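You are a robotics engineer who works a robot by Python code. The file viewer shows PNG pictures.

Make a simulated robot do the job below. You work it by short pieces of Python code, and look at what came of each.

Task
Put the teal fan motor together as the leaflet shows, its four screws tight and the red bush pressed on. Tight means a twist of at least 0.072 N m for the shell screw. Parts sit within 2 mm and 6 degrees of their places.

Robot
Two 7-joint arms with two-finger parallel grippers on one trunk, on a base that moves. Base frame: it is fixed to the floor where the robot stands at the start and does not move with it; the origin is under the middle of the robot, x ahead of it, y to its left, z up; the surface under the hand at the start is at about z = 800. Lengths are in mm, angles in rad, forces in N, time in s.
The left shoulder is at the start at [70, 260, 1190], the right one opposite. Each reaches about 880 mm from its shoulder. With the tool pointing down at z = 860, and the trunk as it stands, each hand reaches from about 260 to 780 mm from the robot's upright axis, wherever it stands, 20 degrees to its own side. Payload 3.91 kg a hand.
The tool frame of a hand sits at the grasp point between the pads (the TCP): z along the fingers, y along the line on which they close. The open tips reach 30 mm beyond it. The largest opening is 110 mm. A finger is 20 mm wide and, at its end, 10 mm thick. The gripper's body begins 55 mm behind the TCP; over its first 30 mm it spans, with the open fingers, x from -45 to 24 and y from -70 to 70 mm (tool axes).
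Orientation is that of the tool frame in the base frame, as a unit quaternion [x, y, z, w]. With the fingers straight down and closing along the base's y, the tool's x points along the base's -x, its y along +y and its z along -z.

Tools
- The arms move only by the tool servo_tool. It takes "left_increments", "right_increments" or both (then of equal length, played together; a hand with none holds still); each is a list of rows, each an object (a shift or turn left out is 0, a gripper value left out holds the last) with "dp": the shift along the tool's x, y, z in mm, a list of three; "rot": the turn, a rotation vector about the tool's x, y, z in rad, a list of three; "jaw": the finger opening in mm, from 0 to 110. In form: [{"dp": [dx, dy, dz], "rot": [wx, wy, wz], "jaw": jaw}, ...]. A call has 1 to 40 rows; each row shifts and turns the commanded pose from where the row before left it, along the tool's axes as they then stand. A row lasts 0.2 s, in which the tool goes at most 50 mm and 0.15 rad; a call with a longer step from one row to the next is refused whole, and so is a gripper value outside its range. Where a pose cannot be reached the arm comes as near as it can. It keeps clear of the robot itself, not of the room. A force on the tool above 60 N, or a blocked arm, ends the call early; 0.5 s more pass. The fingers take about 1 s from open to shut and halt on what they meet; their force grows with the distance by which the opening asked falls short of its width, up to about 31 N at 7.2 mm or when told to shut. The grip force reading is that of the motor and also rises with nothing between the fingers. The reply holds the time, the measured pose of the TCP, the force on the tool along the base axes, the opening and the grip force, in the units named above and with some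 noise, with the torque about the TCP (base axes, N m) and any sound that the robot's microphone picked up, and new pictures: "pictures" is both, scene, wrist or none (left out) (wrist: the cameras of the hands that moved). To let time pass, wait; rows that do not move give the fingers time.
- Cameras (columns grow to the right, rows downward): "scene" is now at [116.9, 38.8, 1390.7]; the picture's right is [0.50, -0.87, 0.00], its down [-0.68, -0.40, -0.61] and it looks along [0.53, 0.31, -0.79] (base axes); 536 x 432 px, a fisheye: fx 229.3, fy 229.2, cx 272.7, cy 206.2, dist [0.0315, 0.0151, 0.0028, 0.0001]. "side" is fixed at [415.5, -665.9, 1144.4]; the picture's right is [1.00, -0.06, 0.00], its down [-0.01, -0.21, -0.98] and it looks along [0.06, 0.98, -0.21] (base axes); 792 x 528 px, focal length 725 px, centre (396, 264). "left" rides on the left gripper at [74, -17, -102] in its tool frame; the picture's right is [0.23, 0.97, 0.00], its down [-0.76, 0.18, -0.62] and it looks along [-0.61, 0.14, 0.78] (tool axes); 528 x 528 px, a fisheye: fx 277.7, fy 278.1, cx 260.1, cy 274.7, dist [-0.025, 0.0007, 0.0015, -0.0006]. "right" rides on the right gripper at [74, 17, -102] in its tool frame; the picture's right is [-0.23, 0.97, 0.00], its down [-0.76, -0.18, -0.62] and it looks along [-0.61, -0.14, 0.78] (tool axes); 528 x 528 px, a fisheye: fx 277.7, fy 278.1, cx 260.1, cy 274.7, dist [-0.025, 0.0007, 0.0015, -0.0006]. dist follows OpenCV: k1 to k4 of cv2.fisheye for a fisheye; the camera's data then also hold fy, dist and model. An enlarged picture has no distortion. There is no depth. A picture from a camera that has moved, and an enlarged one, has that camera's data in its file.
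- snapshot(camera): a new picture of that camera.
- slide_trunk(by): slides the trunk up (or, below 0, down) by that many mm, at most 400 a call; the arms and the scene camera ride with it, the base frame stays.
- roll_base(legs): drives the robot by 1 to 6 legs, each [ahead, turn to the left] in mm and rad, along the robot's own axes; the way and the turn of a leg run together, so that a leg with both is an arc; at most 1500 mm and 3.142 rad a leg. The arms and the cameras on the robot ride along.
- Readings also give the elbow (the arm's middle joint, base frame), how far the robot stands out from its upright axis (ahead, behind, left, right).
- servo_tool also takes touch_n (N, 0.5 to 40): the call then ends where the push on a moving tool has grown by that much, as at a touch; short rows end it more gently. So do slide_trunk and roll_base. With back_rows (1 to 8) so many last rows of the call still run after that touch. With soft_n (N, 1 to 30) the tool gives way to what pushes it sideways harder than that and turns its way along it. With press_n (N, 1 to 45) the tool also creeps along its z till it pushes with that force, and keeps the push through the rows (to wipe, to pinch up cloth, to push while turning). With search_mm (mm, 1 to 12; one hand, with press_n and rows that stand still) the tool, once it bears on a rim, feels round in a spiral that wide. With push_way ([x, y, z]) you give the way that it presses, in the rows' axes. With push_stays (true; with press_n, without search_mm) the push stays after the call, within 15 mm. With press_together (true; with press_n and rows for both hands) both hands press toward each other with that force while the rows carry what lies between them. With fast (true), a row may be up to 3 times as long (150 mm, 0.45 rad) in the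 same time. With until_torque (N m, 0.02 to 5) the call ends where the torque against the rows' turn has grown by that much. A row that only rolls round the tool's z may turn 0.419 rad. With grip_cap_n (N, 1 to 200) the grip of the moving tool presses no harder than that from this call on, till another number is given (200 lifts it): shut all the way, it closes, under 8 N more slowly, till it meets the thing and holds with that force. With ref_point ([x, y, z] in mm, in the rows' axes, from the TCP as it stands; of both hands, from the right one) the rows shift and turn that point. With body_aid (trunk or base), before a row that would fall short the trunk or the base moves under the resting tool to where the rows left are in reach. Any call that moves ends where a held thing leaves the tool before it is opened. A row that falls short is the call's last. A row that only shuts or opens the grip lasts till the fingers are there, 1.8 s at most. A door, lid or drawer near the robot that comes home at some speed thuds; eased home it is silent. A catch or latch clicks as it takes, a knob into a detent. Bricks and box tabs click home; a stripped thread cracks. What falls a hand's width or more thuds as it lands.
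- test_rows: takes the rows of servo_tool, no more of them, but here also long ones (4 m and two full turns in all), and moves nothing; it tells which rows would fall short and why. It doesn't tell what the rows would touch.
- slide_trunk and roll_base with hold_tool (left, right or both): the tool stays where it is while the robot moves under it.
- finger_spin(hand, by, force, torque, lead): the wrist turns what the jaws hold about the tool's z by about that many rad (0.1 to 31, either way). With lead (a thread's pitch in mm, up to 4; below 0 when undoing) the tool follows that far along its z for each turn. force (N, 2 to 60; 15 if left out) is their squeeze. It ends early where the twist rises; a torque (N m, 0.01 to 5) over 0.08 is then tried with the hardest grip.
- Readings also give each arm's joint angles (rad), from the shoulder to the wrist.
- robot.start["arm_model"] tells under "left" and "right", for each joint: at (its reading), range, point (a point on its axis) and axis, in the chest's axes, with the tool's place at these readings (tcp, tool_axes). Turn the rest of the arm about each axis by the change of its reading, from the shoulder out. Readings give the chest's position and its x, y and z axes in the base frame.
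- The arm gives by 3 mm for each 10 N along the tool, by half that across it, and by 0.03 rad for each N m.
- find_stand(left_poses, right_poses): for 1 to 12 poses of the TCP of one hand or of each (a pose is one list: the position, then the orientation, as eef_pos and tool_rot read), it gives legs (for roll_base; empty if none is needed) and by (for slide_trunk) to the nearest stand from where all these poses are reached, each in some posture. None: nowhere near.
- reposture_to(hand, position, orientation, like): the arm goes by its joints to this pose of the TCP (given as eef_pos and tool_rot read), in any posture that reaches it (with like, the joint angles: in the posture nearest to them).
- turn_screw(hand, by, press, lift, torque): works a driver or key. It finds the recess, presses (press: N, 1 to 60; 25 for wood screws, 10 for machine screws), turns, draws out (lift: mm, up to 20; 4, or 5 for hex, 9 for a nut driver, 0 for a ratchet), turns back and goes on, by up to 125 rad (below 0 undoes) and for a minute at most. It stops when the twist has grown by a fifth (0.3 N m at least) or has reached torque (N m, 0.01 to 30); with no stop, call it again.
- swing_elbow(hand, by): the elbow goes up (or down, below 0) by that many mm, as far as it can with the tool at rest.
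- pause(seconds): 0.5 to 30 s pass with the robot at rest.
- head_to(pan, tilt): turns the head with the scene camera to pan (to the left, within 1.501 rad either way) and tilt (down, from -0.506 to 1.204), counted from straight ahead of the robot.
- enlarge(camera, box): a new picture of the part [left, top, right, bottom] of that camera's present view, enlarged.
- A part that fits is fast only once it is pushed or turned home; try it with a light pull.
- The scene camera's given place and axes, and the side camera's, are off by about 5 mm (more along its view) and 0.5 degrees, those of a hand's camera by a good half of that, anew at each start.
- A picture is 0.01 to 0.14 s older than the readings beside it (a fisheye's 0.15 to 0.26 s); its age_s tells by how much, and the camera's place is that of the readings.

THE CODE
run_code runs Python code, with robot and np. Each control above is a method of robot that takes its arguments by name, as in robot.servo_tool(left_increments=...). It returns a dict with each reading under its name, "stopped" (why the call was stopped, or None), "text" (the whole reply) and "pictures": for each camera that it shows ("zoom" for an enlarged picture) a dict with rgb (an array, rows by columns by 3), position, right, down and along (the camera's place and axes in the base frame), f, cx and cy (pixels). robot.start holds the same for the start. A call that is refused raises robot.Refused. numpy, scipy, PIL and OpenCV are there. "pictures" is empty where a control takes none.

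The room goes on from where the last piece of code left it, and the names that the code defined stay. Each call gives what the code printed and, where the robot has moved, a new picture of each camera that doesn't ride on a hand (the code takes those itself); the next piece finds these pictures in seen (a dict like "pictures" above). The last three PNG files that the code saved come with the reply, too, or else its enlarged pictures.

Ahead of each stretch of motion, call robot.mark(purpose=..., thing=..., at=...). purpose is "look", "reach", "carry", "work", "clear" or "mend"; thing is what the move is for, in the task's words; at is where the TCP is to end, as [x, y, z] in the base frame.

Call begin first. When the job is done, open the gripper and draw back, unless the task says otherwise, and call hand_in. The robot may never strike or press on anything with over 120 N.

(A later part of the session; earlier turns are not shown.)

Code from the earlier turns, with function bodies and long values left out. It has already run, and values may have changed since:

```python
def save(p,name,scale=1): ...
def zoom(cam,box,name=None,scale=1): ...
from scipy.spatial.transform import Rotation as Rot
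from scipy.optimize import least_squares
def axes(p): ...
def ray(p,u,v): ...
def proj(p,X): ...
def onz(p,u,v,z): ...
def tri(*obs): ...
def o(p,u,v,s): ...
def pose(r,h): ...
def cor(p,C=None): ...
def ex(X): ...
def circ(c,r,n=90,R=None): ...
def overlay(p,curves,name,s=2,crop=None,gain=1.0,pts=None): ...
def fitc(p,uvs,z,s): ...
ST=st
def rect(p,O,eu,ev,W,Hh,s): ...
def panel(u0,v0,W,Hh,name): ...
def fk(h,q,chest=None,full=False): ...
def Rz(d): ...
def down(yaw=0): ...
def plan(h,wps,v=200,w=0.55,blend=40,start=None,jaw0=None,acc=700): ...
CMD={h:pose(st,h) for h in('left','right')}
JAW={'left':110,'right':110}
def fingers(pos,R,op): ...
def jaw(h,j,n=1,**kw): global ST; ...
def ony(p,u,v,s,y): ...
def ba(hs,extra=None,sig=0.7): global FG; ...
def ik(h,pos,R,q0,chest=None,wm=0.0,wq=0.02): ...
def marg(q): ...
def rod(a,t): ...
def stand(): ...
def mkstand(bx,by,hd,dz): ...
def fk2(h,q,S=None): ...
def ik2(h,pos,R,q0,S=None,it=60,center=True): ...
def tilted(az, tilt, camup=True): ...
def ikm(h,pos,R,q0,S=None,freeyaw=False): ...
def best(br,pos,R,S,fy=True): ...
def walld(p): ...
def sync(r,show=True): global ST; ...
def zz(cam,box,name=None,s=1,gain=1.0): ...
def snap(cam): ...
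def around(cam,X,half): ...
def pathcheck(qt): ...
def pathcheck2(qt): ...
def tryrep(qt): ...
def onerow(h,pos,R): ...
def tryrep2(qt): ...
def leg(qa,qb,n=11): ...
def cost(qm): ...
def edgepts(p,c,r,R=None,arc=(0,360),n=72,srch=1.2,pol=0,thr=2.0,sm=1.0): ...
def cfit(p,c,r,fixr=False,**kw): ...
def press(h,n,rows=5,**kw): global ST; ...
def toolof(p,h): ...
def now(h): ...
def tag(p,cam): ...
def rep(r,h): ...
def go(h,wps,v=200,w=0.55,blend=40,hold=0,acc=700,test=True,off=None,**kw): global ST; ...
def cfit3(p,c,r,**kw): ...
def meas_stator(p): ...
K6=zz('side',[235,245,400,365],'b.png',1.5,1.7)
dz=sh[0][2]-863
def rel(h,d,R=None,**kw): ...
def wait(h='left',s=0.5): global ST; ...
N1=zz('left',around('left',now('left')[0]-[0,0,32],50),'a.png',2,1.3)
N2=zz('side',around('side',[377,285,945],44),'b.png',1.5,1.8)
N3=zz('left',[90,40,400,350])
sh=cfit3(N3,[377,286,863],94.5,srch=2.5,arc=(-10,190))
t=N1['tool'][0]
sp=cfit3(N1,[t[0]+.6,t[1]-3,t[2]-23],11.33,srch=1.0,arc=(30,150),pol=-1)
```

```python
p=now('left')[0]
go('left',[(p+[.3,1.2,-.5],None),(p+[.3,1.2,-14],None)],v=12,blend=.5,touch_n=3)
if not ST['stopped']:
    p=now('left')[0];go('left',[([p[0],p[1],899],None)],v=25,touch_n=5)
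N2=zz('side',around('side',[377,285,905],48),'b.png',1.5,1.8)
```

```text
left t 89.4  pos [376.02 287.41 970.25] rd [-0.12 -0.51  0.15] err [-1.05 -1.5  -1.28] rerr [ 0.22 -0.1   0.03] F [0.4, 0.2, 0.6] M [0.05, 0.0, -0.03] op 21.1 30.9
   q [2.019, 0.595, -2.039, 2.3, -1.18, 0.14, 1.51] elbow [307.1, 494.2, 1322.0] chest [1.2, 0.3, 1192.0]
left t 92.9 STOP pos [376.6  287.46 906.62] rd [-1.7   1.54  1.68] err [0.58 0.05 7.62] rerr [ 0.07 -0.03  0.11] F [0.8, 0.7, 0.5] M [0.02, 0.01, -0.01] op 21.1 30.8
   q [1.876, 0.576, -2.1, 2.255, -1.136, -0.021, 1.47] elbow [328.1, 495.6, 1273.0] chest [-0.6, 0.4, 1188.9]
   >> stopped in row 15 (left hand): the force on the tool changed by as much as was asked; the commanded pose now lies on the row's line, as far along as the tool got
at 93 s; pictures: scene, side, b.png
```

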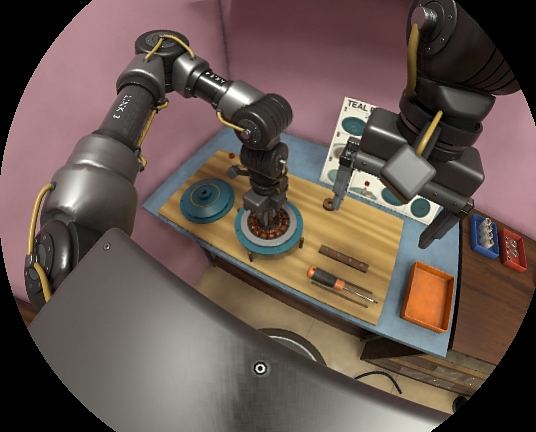

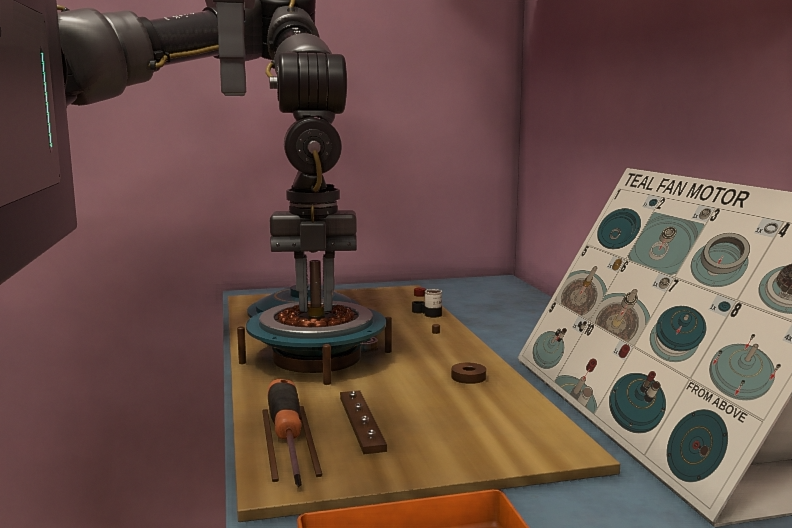

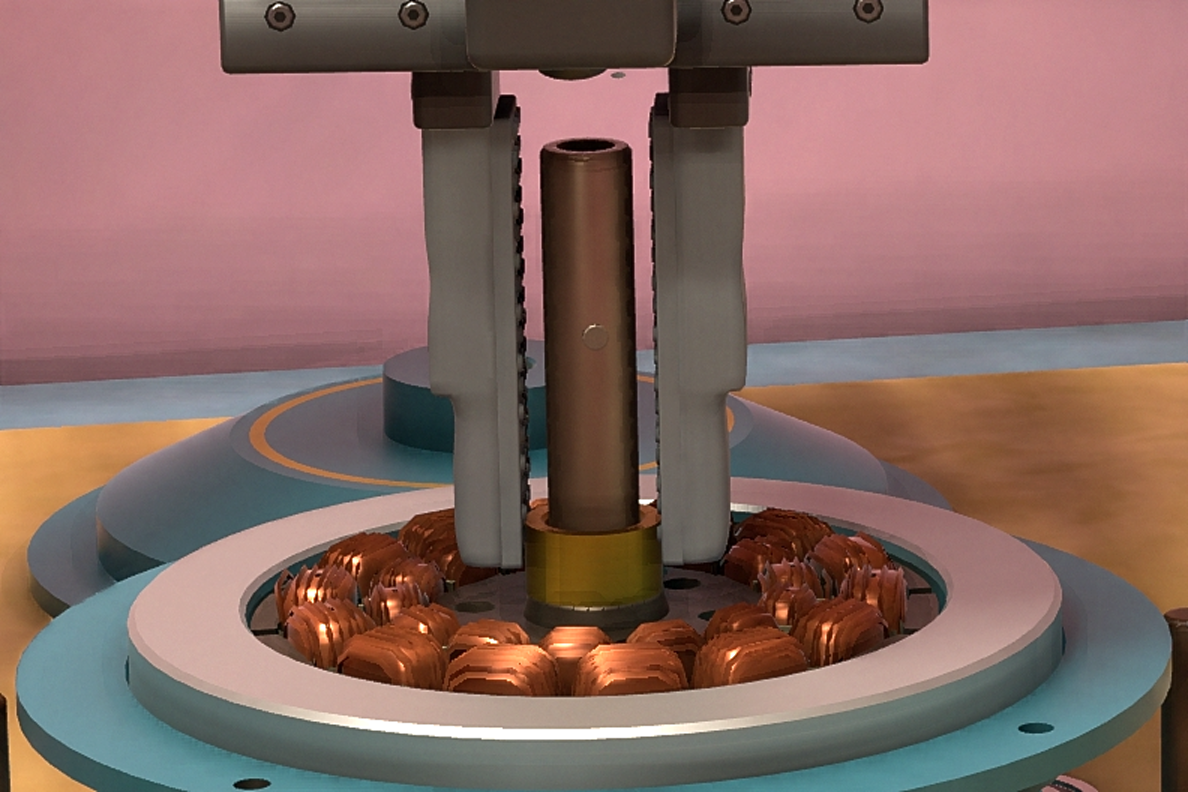

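```python
Sb=zz('side',[340,315,410,365],'a.png',1.5,1.8)
print(cfit(Sb,[443.5,321,823.1],17.3,arc=(-100,30),srch=1.5,fixr=True),cfit(Sb,[443.5,321,823.1],14,arc=(-100,30),srch=1.,pol=1))
print('board z at bearing',ony(Sb,440,572,1.5,321-17.5),'top',ony(Sb,440,460,1.5,321-17.5))
Sc=zz('side',[235,300,325,375],'b.png',1.5,2.5)
CS=np.array([376.3,284.8]);CR=np.array([375.6,283.8])
def ringcurves(p,lst,name): overlay(p,[circ([*(CS if z>831 else CR),z],r,120) for r,z in lst],name,1.5,gain=2.5)
ringcurves(Sc,[(94.5,858),(80,850),(60,829.5),(50,832),(65,841)],'c.png')
```

```text
(array([442.96, 320.87, 823.1 ]), 17.3, 68, 0.09) (array([443.41, 320.61, 823.1 ]), 14.25, 72, 0.05)
board z at bearing [442.29 303.5  812.26] top [442.39 303.5  822.66]
at 93 s; pictures: a.png, b.png, c.png
```

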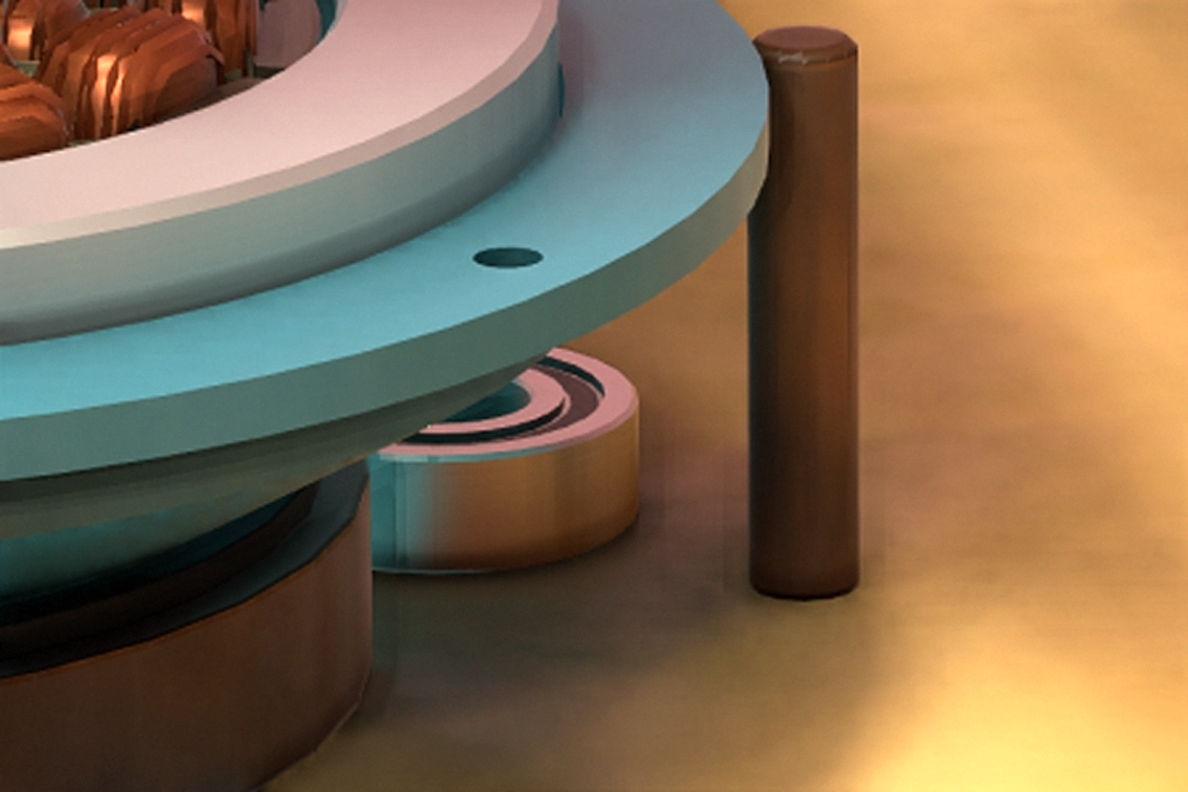

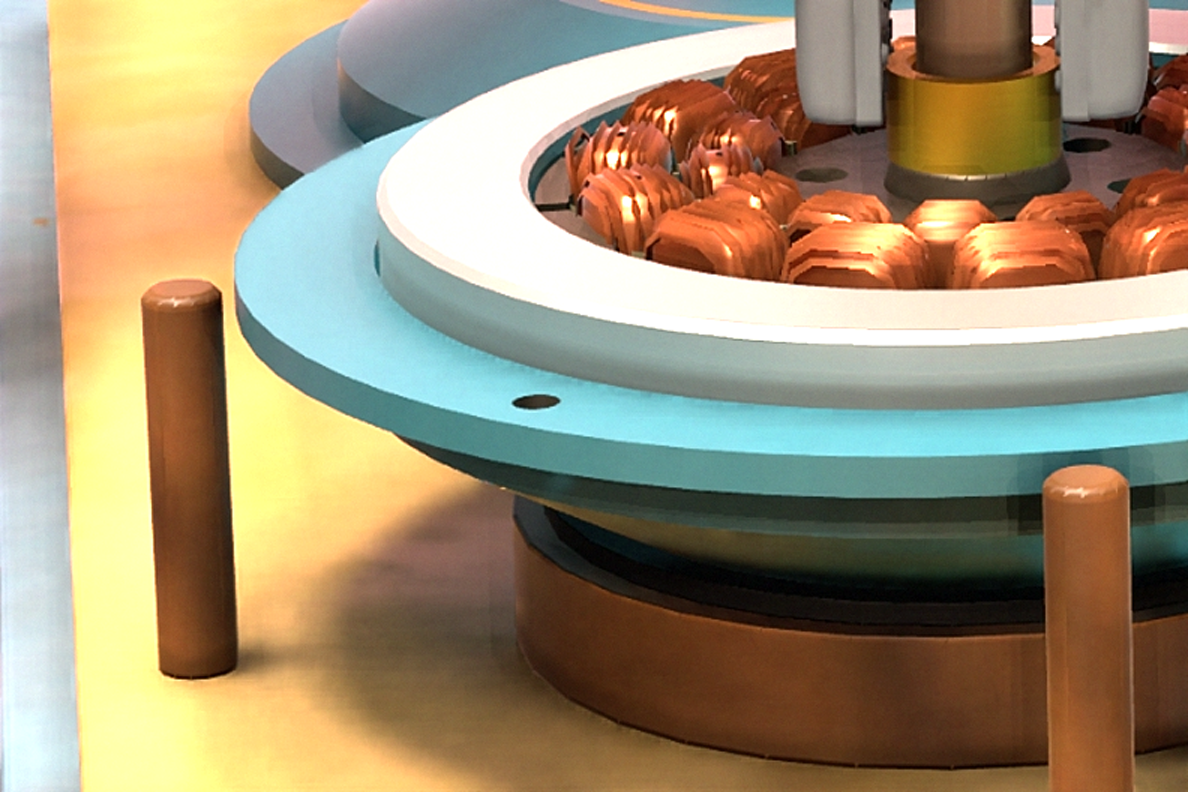

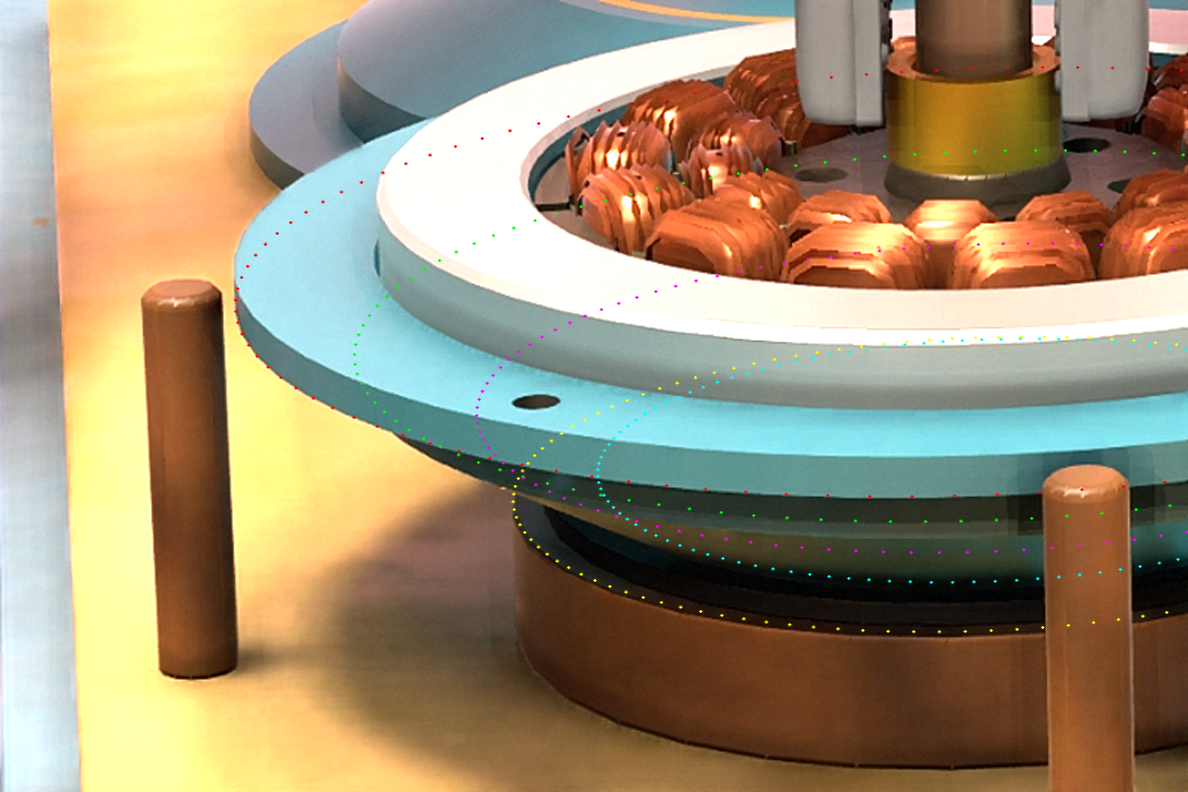

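```python
def boxpts(x,y,z,d=3):
    g=[np.linspace(a,b,max(2,int(abs(b-a)/d)+1)) for a,b in(x,y,z)];X=np.stack(np.meshgrid(*g),-1).reshape(-1,3)
    m=np.zeros(len(X),bool)
    for k,(a,b) in enumerate((x,y,z)): m|=np.isclose(X[:,k],a)|np.isclose(X[:,k],b)
    return X[m]
def grip_pts(op,h='left'):
    L=[]
    for s in(1,-1):
        L+=[boxpts((-10,10),(s*op/2,s*(op/2+11.5)),(2,30),2),boxpts((-10.5,10.5),(s*op/2,s*(op/2+16)),(-45,2)),boxpts((-12,12),(s*op/2,s*(op/2+16)),(-65,-45),4)]
    cy=-17 if h=='left' else 17
    L+=[boxpts((-24,24),(-58,58),(-105,-55),6),boxpts((-45,-24),(-20,20),(-95,-55),6),boxpts((66,102),(cy-18,cy+18),(-128,-94),6),boxpts((-40,40),(-40,40),(-160,-105),8),boxpts((-60,60),(-60,60),(-250,-150),12)]
    return np.concatenate(L)
def sdcyl(X,c,r,z0,z1):
    a=np.hypot(X[:,0]-c[0],X[:,1]-c[1])-r;b=np.maximum(z0-X[:,2],X[:,2]-z1)
    return np.where((a>0)&(b>0),np.hypot(a,b),np.maximum(a,b))
def clear(X):
    rr=np.hypot(*(X[:,:2]-CS).T)
    cone=np.maximum.reduce([((832+(rr-50)*15.5/30)-X[:,2])*.888,rr-80,X[:,2]-860])
    d={'board':X[:,2]-812.3,'stand':sdcyl(X,CR,60,800,829.3),'cone':cone,'flange':sdcyl(X,CS,94.5,858,863),'ring':sdcyl(X,CS,76,860,877),'shaft':sdcyl(X,CS,7.5,860,947),'post':sdcyl(X,(474.6,299.8),5.2,800,862),'post2':sdcyl(X,(359.3,382.7),5.2,800,862),
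       'stub':sdcyl(X,(552.5,384),6.2,800,824),'cap':sdcyl(X,(560,478.6),15,800,854),'top':sdcyl(X,(345,524.6),94.5,800,853)}
    return {k:round(float(v.min()),1) for k,v in d.items()}
HB=np.array([443.2,320.8,823.0])
def grasp_pose(az,tl,u0=0,zl=814.3):
    R=tilted(az,tl);u=np.array([np.cos(np.radians(az)),np.sin(np.radians(az)),0])
    Lc=np.array([HB[0],HB[1],zl])+u0*u
    return Lc-R@[-10,0,30],R
for az,tl in [(38,50),(42,50),(45,50),(42,54),(45,54),(48,52)]:
    pos,R=grasp_pose(az,tl,0.5);c=clear(pos+grip_pts(41)@R.T)
    q,e=ikm('left',pos,R,np.array([1.5,.4,-2.3,1,-1.2,1.2,2.7]))
    print(az,tl,pos,{k:v for k,v in c.items() if v<25},q,round(e,1))
```

```text
38 50 [456.64 331.3  841.24] {'board': 2.0, 'stand': 4.2, 'cone': 2.8, 'flange': 1.5, 'ring': 14.4, 'post': -4.3} [ 1.57  0.27 -2.52  0.95 -1.19  1.33  2.6 ] 0.1
42 50 [455.87 332.21 841.24] {'board': 2.0, 'stand': 2.7, 'cone': 1.7, 'flange': 0.1, 'ring': 13.5, 'post': -4.7} [ 1.56  0.33 -2.42  0.98 -1.21  1.27  2.66] 0.1
45 50 [455.26 332.86 841.24] {'board': 2.0, 'stand': 1.6, 'cone': 1.2, 'flange': -0.1, 'ring': 12.8, 'post': -3.7} [ 1.55  0.38 -2.34  1.   -1.22  1.22  2.71] 0.0
42 54 [457.24 333.44 840.02] {'board': 2.0, 'stand': 4.0, 'cone': 3.5, 'flange': 3.3, 'ring': 15.5, 'post': -3.4} [ 1.56  0.29 -2.57  0.94 -1.07  1.44  2.71] 0.8
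45 54 [456.56 334.16 840.02] {'board': 2.0, 'stand': 3.0, 'cone': 2.7, 'flange': 2.5, 'ring': 14.9, 'post': -1.4} [ 1.54  0.32 -2.5   0.93 -1.14  1.41  2.69] 0.1
48 52 [455.23 334.16 840.65] {'board': 2.0, 'stand': 1.2, 'cone': 1.4, 'flange': 0.7, 'ring': 13.1, 'post': -0.6} [ 1.53  0.39 -2.33  0.98 -1.22  1.26  2.72] 0.0
at 93 s; pictures: none, as the robot has not moved
```

```python
def grip_pts(op,h='left',t1=10.3,t2=15):
    L=[]
    for s in(1,-1):
        L+=[boxpts((-10,10),(s*op/2,s*(op/2+t1)),(1,30),1.5),boxpts((-10.5,10.5),(s*op/2,s*(op/2+t2)),(-45,1),2),boxpts((-12,12),(s*op/2,s*(op/2+16)),(-65,-45),4)]
    cy=-17 if h=='left' else 17
    L+=[boxpts((-24,24),(-58,58),(-105,-55),6),boxpts((-45,-24),(-20,20),(-95,-55),6),boxpts((66,102),(cy-18,cy+18),(-128,-94),6),boxpts((-40,40),(-40,40),(-160,-105),8),boxpts((-60,60),(-60,60),(-250,-150),12)]
    return np.concatenate(L)
GP=grip_pts(40)
for az in (48,52,56):
  for tl in (54,58,62):
    for u0 in (1.5,):
        pos,R=grasp_pose(az,tl,u0,814.0);c=clear(pos+GP@R.T)
        q,e=ikm('left',pos,R,np.array([1.5,.4,-2.3,1,-1.2,1.2,2.7]))
        print(az,tl,u0,{k:v for k,v in c.items() if v<12},q,round(e,1),'marg %.2f'%marg(q).min())
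print()
for az in(60,90,120,-90):
    R=tilted(az,58)
    for z in (962,890):
        q,e=ikm('left',np.array([376.5,285,z])-R@[-4,0,27],R,np.array([1.8,.6,-2.2,1.6,-1.,1.0,2.7 if az>0 else 0.]));print(az,z,q,round(e,1))
```

```text
48 54 1.5 {'board': 1.7, 'stand': 2.6, 'cone': 2.9, 'flange': 2.5, 'post': 1.9} [ 1.53  0.36 -2.42  0.93 -1.19  1.36  2.7 ] 0.1 marg 0.15
48 58 1.5 {'board': 1.7, 'stand': 4.0, 'cone': 4.5, 'flange': 5.5, 'post': 1.9} [ 1.52  0.32 -2.55  0.9  -1.04  1.52  2.77] 0.1 marg 0.02
48 62 1.5 {'board': 1.7, 'stand': 5.4, 'cone': 6.3, 'flange': 8.3, 'post': 1.9, 'cap': 0.4} [ 1.52  0.36 -2.57  0.94 -0.79  1.56  2.99] 6.0 marg 0.00
52 54 1.5 {'board': 1.7, 'stand': 1.0, 'cone': 1.7, 'flange': 1.3, 'post': 2.2} [ 1.51  0.42 -2.29  0.96 -1.23  1.27  2.75] 0.0 marg 0.24
52 58 1.5 {'board': 1.7, 'stand': 2.4, 'cone': 3.6, 'flange': 4.4, 'post': 2.2} [ 1.5   0.37 -2.44  0.89 -1.15  1.46  2.74] 0.1 marg 0.13
52 62 1.5 {'board': 1.7, 'stand': 3.7, 'cone': 5.3, 'flange': 7.4, 'post': 2.2, 'cap': 0.4} [ 1.49  0.34 -2.54  0.86 -0.99  1.59  2.82] 0.1 marg 0.03
56 54 1.5 {'board': 1.7, 'stand': -0.4, 'cone': 0.2, 'flange': 0.2, 'post': 2.3} [ 1.48  0.49 -2.15  1.   -1.26  1.18  2.81] 0.0 marg 0.19
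56 58 1.5 {'board': 1.7, 'stand': 0.5, 'cone': 2.5, 'flange': 3.2, 'post': 2.3} [ 1.48  0.43 -2.3   0.91 -1.22  1.37  2.75] 0.0 marg 0.24
56 62 1.5 {'board': 1.7, 'stand': 1.8, 'cone': 4.3, 'flange': 6.3, 'post': 2.3, 'cap': 0.4} [ 1.47  0.38 -2.44  0.86 -1.12  1.54  2.77] 0.1 marg 0.13

60 962 [ 1.6   0.76 -1.81  1.43 -1.47  1.11  3.  ] 42.1
60 890 [ 1.35  0.76 -1.61  1.4  -1.47  0.92  3.  ] 25.7
90 962 [ 1.4   0.89 -1.6   1.25 -1.47  1.12  3.  ] 137.7
90 890 [ 0.97  0.89 -1.13  1.26 -1.47  0.83  3.  ] 113.8
120 962 [ 0.38  0.87 -0.24  1.34 -1.47  0.64  3.  ] 232.3
120 890 [ 0.02  0.51  0.27  1.58 -1.47  0.19  3.  ] 187.3
-90 962 [ 2.07 -0.38 -2.43  2.07 -1.4   0.45  1.85] 0.1
-90 890 [ 1.85 -0.39 -2.51  1.95 -1.45  0.34  1.89] 0.1
at 93 s; pictures: none, as the robot has not moved
```

```python
for az in(45,20,0,-20,-45,-70,-110,-140):
    R=tilted(az,56);out=[]
    for z in (965,890):
        rs=[ikm('left',np.array([376.5,285,z])-R@[-5,0,27],R,np.array(s)) for s in([1.8,.4,-2.3,1.4,-1.2,1.2,2.4],[2,0,-2.3,2,-1.3,.5,2.])]
        q,e=min(rs,key=lambda a:a[1]-marg(a[0]).min());out.append('%s e%.0f m%.2f'%(q,e,marg(q).min()))
    print(az,*out)
pos,R=grasp_pose(50,56,2.0,814.0);u=np.array([np.cos(np.radians(50)),np.sin(np.radians(50)),0])
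for d,dz in[(0,0),(25,5),(50,12),(55,0),(70,40),(70,80)]:
    pp=pos+u*d+[0,0,dz];q,e=ikm('left',pp,R,np.array([1.5,.4,-2.3,1,-1.2,1.2,2.7]));c=clear(pp+GP@R.T);print(d,dz,pp,q,round(e,1),{k:v for k,v in c.items() if v<15})
```

```text
45 [ 1.68  0.68 -1.86  1.54 -1.47  1.07  3.  ] e2 m0.00 [ 1.56  0.65 -1.94  1.47 -1.34  1.    2.97] e0 m0.03
20 [ 1.92  0.24 -2.53  1.45 -1.3   1.37  2.51] e0 m0.04 [ 1.74  0.24 -2.48  1.34 -1.29  1.27  2.51] e0 m0.08
0 [ 1.93  0.06 -2.57  1.46 -1.47  1.28  2.16] e14 m0.00 [ 1.74  0.04 -2.57  1.31 -1.47  1.21  2.14] e9 m0.00
-20 [ 1.96 -0.07 -2.57  1.54 -1.47  1.14  2.01] e20 m0.00 [ 1.78 -0.07 -2.57  1.41 -1.47  1.04  2.02] e16 m0.00
-45 [ 2.   -0.23 -2.57  1.64 -1.47  0.95  1.83] e7 m0.00 [ 1.81 -0.21 -2.57  1.53 -1.47  0.83  1.88] e8 m0.00
-70 [ 2.06 -0.31 -2.5   1.86 -1.4   0.69  1.81] e0 m0.07 [ 1.85 -0.32 -2.53  1.75 -1.43  0.57  1.86] e0 m0.03
-110 [ 2.11 -0.4  -2.37  2.33 -1.4   0.17  1.91] e0 m0.00 [ 1.86 -0.4  -2.48  2.21 -1.47  0.05  1.95] e6 m0.00
-140 [ 2.08 -0.4  -2.43  2.51 -1.47 -0.26  1.81] e42 m0.00 [ 1.9  -0.4  -2.57  2.48 -1.47 -0.42  1.88] e45 m0.00
0 0 [456.88 337.1  839.07] [ 1.52  0.36 -2.44  0.91 -1.16  1.41  2.72] 0.1 {'board': 1.7, 'stand': 2.9, 'cone': 3.5, 'flange': 3.7, 'post': 2.1}
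25 5 [472.95 356.25 844.07] [ 1.55  0.36 -2.57  0.9  -0.89  1.51  2.91] 3.1 {'board': 6.7, 'cone': 12.7, 'flange': 14.1, 'post': 8.6}
50 12 [489.02 375.4  851.07] [ 1.57  0.38 -2.57  0.89 -0.86  1.51  2.94] 19.0 {'board': 13.7, 'cap': 14.1}
55 0 [492.23 379.23 839.07] [ 1.54  0.38 -2.57  0.86 -0.83  1.51  2.95] 22.8 {'board': 1.7, 'cap': 1.2}
70 40 [501.87 390.72 879.07] [ 1.63  0.41 -2.57  0.92 -0.87  1.51  2.95] 31.5 {}
70 80 [501.87 390.72 919.07] [ 1.72  0.43 -2.57  0.99 -0.93  1.52  2.94] 32.1 {}
at 93 s; pictures: none, as the robot has not moved
```

```python
def uvec(a): return np.array([np.cos(np.radians(a)),np.sin(np.radians(a)),0])
for hd,dz in[(8,0),(8,-60),(8,-120),(8,-180),(8,60),(0,0),(0,-80)]:
    S=mkstand(0,0,hd,dz);out=[]
    for az,tl in[(50,55),(52,56)]:
        pos,R=grasp_pose(az,tl,2.0,814.0)
        for d,Rk in[(0,R),(20,R),(45,R)]:
            q,e=ikm('left',pos+uvec(az+4)*d+[0,0,d*.05],Rk,np.array([1.5,.4,-2.3,1,-1.2,1.2,2.7]),S);m=marg(q);out.append('%.2f/%d'%(m.min(),m.argmin()+1) if e<1 else 'E%.0f'%e)
    print(hd,dz,out,q)
```

```text
8 0 ['0.16/3', '0.02/3', 'E14', '0.19/3', '0.04/3', 'E10'] [ 1.54  0.39 -2.57  0.87 -0.83  1.51  2.97]
8 -60 ['0.21/3', '0.04/3', 'E12', '0.21/5', '0.07/3', 'E9'] [ 1.68  0.42 -2.57  0.99 -0.94  1.52  2.93]
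8 -120 ['0.19/5', '0.02/3', 'E15', '0.17/5', '0.05/3', 'E12'] [ 1.81  0.45 -2.57  1.1  -1.    1.53  2.94]
8 -180 ['0.13/3', 'E4', 'E21', '0.16/5', '0.00/3', 'E17'] [ 1.95  0.47 -2.57  1.19 -1.02  1.56  2.99]
8 60 ['0.07/3', 'E3', 'E19', '0.09/3', '0.00/3', 'E15'] [ 1.39  0.35 -2.57  0.71 -0.72  1.53  3.  ]
0 0 ['0.23/7', '0.22/3', '0.01/3', '0.21/7', '0.25/3', '0.04/3'] [ 1.53  0.56 -2.53  0.91 -1.1   1.47  2.7 ]
0 -80 ['0.14/7', '0.20/5', '0.00/3', '0.12/7', '0.19/5', '0.02/3'] [ 1.74  0.62 -2.54  1.09 -1.21  1.46  2.7 ]
at 93 s; pictures: none, as the robot has not moved
```

```python
def hold_pose(c,az,tl,u0=2.0,zl=814.0):
    R=tilted(az,tl);return np.array([c[0],c[1],zl])+u0*uvec(az)-R@[-10,0,30],R
def track(h,wps,op=None,step=1,**kw):
    CMD[h]=(now(h)[0],CMD[h][1]);rows,_,_=plan(h,wps,**kw);p,R=CMD[h];q=np.array(ST[h+'_joint angles']);j=JAW[h];worst={}
    for i,r in enumerate(rows):
        p=p+R@r['dp'];R=R@Rot.from_rotvec(r['rot']).as_matrix();j=r.get('jaw',j)
        c=clear(p+grip_pts(j,h)@R.T)
        for k,v in c.items():
            if v<worst.get(k,(99,))[0]: worst[k]=(v,i)
    print(len(rows),'rows',{k:v for k,v in worst.items() if v[0]<20},robot.test_rows(**{h+'_increments':rows[:40]})['text'])
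out=[]
for d,az,tl in[(0,51,56),(12,52,56),(25,56,56),(40,62,55),(40,62,48)]:
    c=HB+uvec(51)*d;pos,R=hold_pose(c,az,tl);q,e=ikm('left',pos,R,np.array([1.5,.4,-2.3,1,-1.2,1.2,2.7]));print(d,az,c,q,round(e,1),{k:v for k,v in clear(pos+GP@R.T).items() if v<20})
c=HB+uvec(51)*40;print(np.hypot(*(c[:2]-CS)))
for yaw in(20,0,-20,-40,-90,-120,-144):
    R=down(yaw);pos=np.array([c[0],c[1],845]);print(yaw,{k:v for k,v in clear(pos+grip_pts(44)@R.T).items() if v<20},ikm('left',pos,R,np.array([1.7,.6,-2.2,1.6,-1.1,.2,2.]))[0])
CMD['left']=(CMD['left'][0],down(-90));JAW['left']=36
pre=hold_pose(HB+uvec(51)*40,60,50,zl=826)
WP=[([377,288,1000],None,36),([450,350,1000],tilted(-30,12),40),(pre[0]+[0,0,75],tilted(40,38),41),(pre[0],pre[1],41)]
track('left',WP,v=200,w=0.65)
```

```text
0 51 [443.2 320.8 823. ] [ 1.51  0.37 -2.41  0.91 -1.18  1.39  2.72] 0.1 {'board': 1.7, 'stand': 2.5, 'cone': 3.2, 'flange': 3.4, 'ring': 15.4, 'post': 2.1, 'cap': 19.3}
12 52 [450.75 330.13 823.  ] [ 1.51  0.36 -2.47  0.87 -1.12  1.46  2.75] 0.1 {'board': 1.7, 'stand': 13.7, 'cone': 9.2, 'flange': 9.9, 'post': 2.0, 'cap': 19.2}
25 56 [458.93 340.23 823.  ] [ 1.5   0.38 -2.46  0.82 -1.12  1.48  2.77] 0.1 {'board': 1.7, 'cone': 14.9, 'flange': 16.3, 'post': 11.2, 'cap': 19.2}
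40 62 [468.37 351.89 823.  ] [ 1.48  0.43 -2.36  0.78 -1.2   1.43  2.77] 0.0 {'board': 1.7, 'cap': 15.8}
40 62 [468.37 351.89 823.  ] [ 1.48  0.54 -2.08  0.93 -1.29  1.07  2.84] 0.0 {'board': 1.7}
113.92064387939003
20 {'board': 2.7, 'cone': 19.0, 'flange': 4.5, 'shaft': 0.4, 'post': 9.0} [ 1.63  0.64 -1.97  1.76 -1.2  -0.02  2.88]
0 {'board': 2.7, 'cone': 6.9, 'flange': -2.0, 'ring': 10.9, 'post': 9.9} [ 1.72  0.61 -2.13  1.77 -1.09  0.03  2.57]
-20 {'board': 2.7, 'cone': -1.7, 'flange': -2.0, 'ring': 2.3, 'post': 11.2} [ 1.72  0.6  -2.14  1.77 -1.07  0.03  2.22]
-40 {'board': 2.7, 'cone': -4.5, 'flange': -2.0, 'ring': -0.5} [ 1.72  0.6  -2.14  1.77 -1.07  0.03  1.88]
-90 {'board': 2.7, 'cone': -1.0, 'flange': -2.0, 'ring': 3.0} [ 1.72  0.6  -2.14  1.77 -1.07  0.03  1.  ]
-120 {'board': 2.7, 'cone': 14.1, 'flange': -0.4, 'ring': 18.1} [ 1.72  0.6  -2.14  1.77 -1.07  0.03  0.48]
-144 {'board': 2.7, 'flange': 11.2, 'post': 12.3} [ 1.72  0.6  -2.14  1.77 -1.07  0.03  0.06]
26 rows {'board': (13.7, 25), 'cone': (14.5, 25), 'flange': (6.9, 23), 'ring': (12.6, 0), 'shaft': (10.0, 1)} every row is in reach
at 93 s; pictures: scene, side
```

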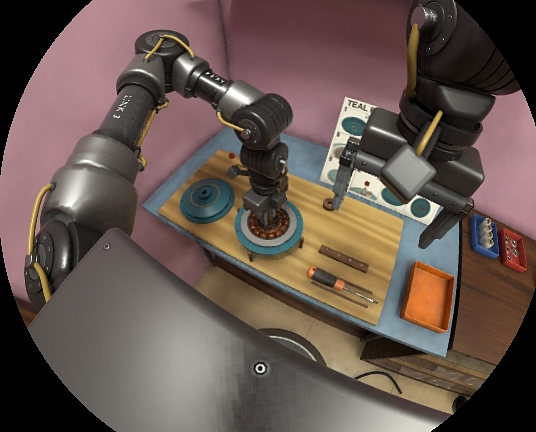

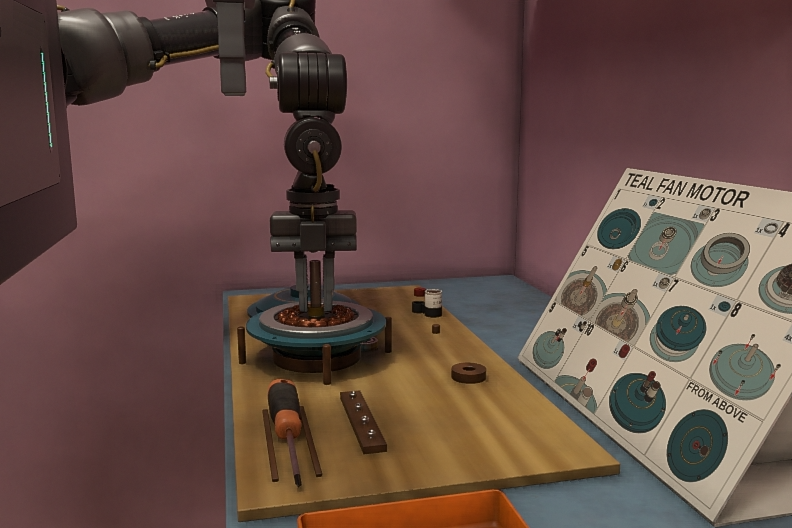

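```python
pre=hold_pose(HB+uvec(51)*46,58,50,zl=822)
WP=[([377,288,1000],None,36),([460,360,1000],tilted(-30,12),40),(pre[0]+[5,6,75],tilted(40,38),41),(pre[0],pre[1],41)]
track('left',WP,v=200,w=0.65)
robot.mark(purpose='clear',thing='brass spacer',at=[377,288,1000])
jaw('left',36)
robot.mark(purpose='reach',thing='upper bearing',at=list(map(float,grasp_pose(51,56,2,814)[0])))
go('left',WP,v=200,w=0.65,hold=2)
Q1=zz('left',around('left',[455,335,820],100),'a.png',2,1.6)
Q2=zz('side',around('side',[460,330,835],44),'b.png',1.5,1.8)
```

```text
25 rows {'board': (9.7, 24), 'flange': (15.6, 23), 'ring': (13.4, 0), 'shaft': (10.0, 1)} every row is in reach
left t 93.7  pos [377.05 287.77 907.23] rd [-0.85 -0.87  0.37] err [0.45 0.32 0.61] rerr [ 0.15 -0.07  0.01] F [-0.1, 0.6, 0.6] M [-0.04, 0.01, 0.0] op 35.9 0.0
   q [1.876, 0.574, -2.1, 2.253, -1.136, -0.021, 1.47] elbow [327.2, 492.9, 1277.6] chest [-0.6, 0.4, 1189.0]
left t 99.2  pos [480.32 372.91 850.93] rd [-0.12 -0.21 -0.53] err [-1.66  0.63  1.99] rerr [ 0.29  0.03 -0.1 ] F [-0.7, 1.0, -0.6] M [0.0, 0.01, 0.0] op 41.0 0.0
   q [1.527, 0.426, -2.337, 0.834, -1.269, 1.311, 2.723] elbow [363.0, 449.1, 1155.8] chest [0.4, 0.2, 1188.7]
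at 99 s; pictures: scene, side, a.png, b.png
```

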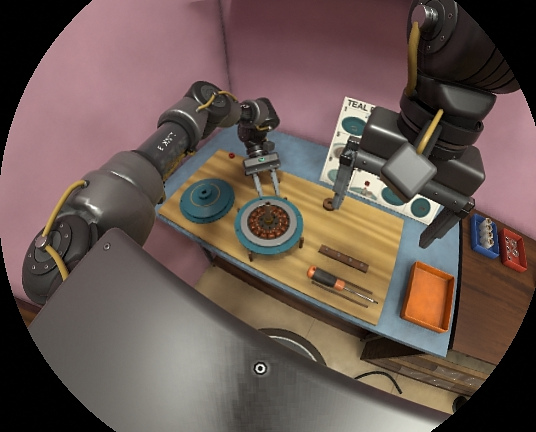

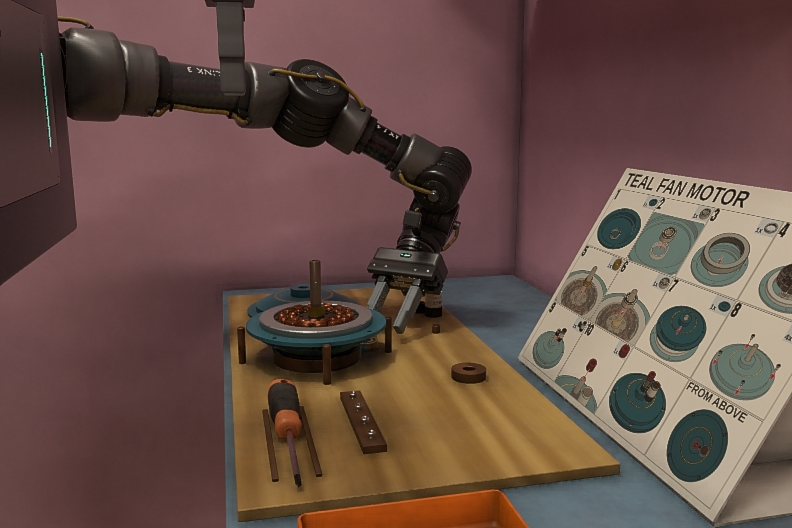

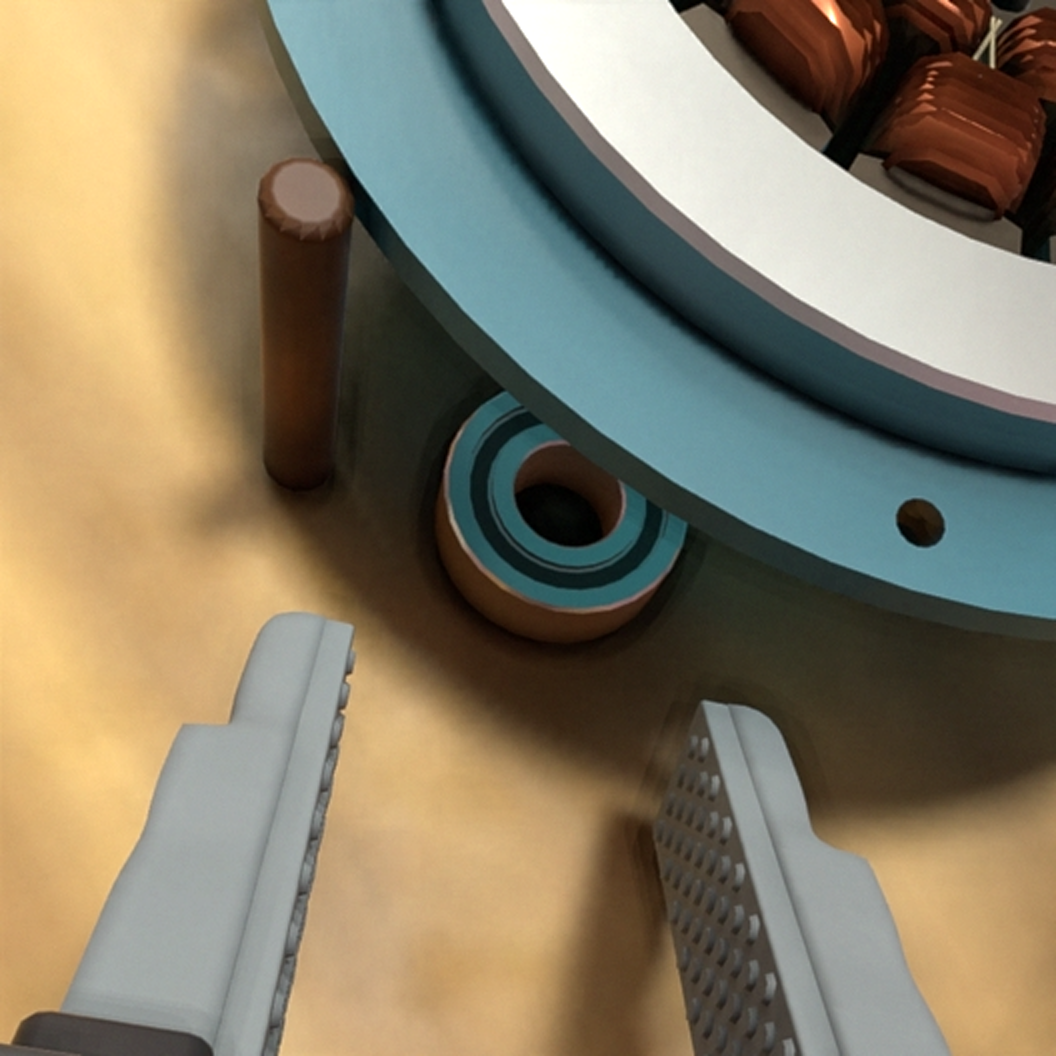

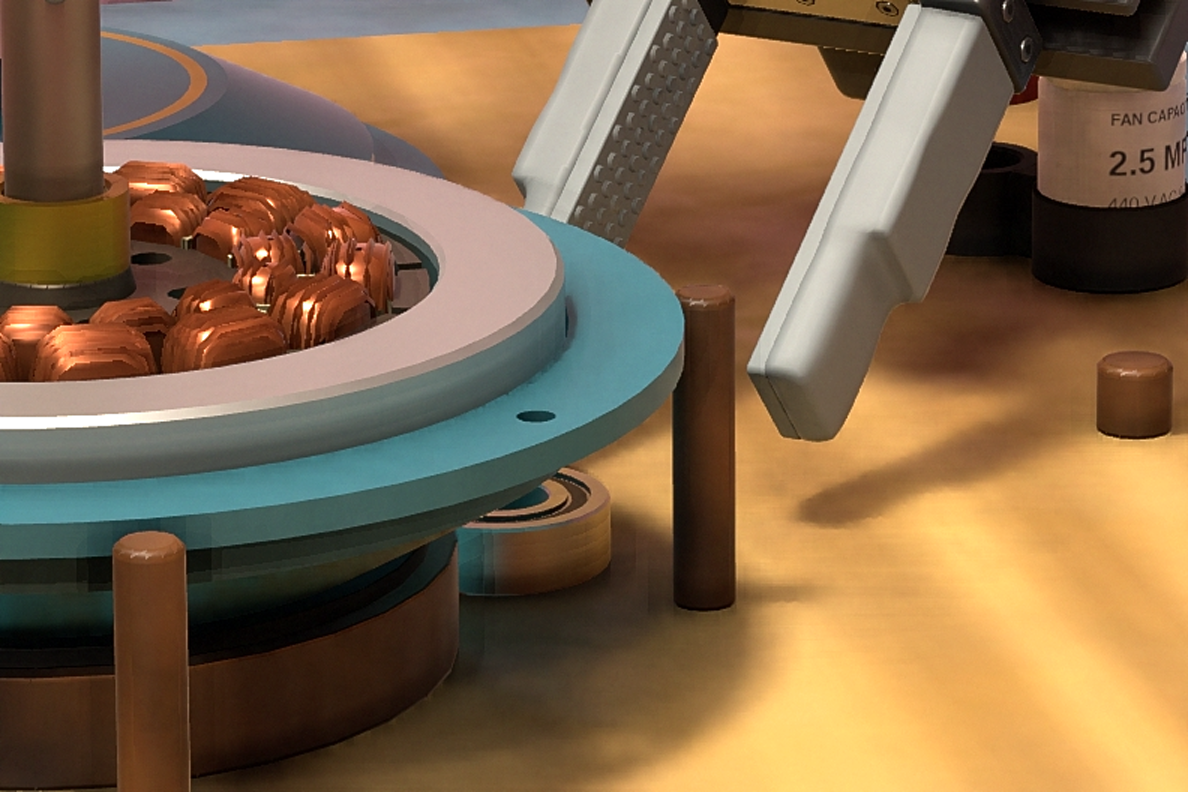

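```python
def resect(p,obs,s):
    q=cor(p)
    def f(d):
        return np.concatenate([proj(q,np.array(X)-d)[0]-np.array(o(q,u,v,s)[1:]) for X,u,v in obs])
    r=least_squares(f,np.zeros(3));return r.x,r.fun
print(tri(o(cor(Q1),305,194,2),o(cor(Q2),706,290,1.5)),tri(o(cor(Q1),569,493,2),o(cor(Sb),450,400,1.5)),onz(*o(cor(Q1),920,522,2),863))
print(cfit(Q1,[443.2,320.8,823],7.7,srch=1.2,arc=(-60,160)))
print(resect(Q1,[([474.6,299.8,861.6],305,194),([443.2,320.8,823],569,493),([426.8,355,863],920,522)],2))
t,Rt=Q1['tool'];overlay(Q2,[t+np.array([[10,-21.7,28.2],[-10,-21.7,28.2],[10,-21.7,10],[-10,-21.7,10]])@Rt.T],'b.png',1.5,gain=1.8)
mid=hold_pose(HB+uvec(51)*18,52,56,zl=816.5)
track('left',[mid],v=40,w=.3)
go('left',[mid],v=40,w=.3,hold=2)
Q3=zz('left',around('left',[450,330,820],80),'a.png',2,1.8)
Q4=zz('side',around('side',[460,330,835],44),'c.png',1.5,1.8)
```

```text
(array([474.71, 300.24, 862.05]), array([0.14, 0.14])) (array([443.29, 322.  , 822.42]), array([0.58, 0.58])) [425.4  355.36 863.  ]
(array([443.2 , 322.48, 823.  ]), 7.8, 72, 0.02)
(array([-0.28, -1.4 , -1.7 ]), array([ 0.47, -0.32, -0.38, -2.82, -0.2 ,  2.51]))
4 rows {'board': (4.2, 3), 'cone': (10.5, 3), 'flange': (11.3, 3), 'post': (3.7, 3)} every row is in reach
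left t 100.5  pos [466.19 350.8  840.12] rd [ 2.01 -0.3   0.18] err [-1.43 -0.75 -1.45] rerr [ 0.05 -0.17 -0.23] F [-0.7, -0.7, -0.6] M [0.0, -0.02, -0.01] op 41.0 0.1
   q [1.511, 0.335, -2.524, 0.831, -1.131, 1.511, 2.71] elbow [376.1, 422.5, 1141.7] chest [0.4, -0.0, 1188.7]
at 101 s; pictures: scene, side, b.png, a.png, c.png
```

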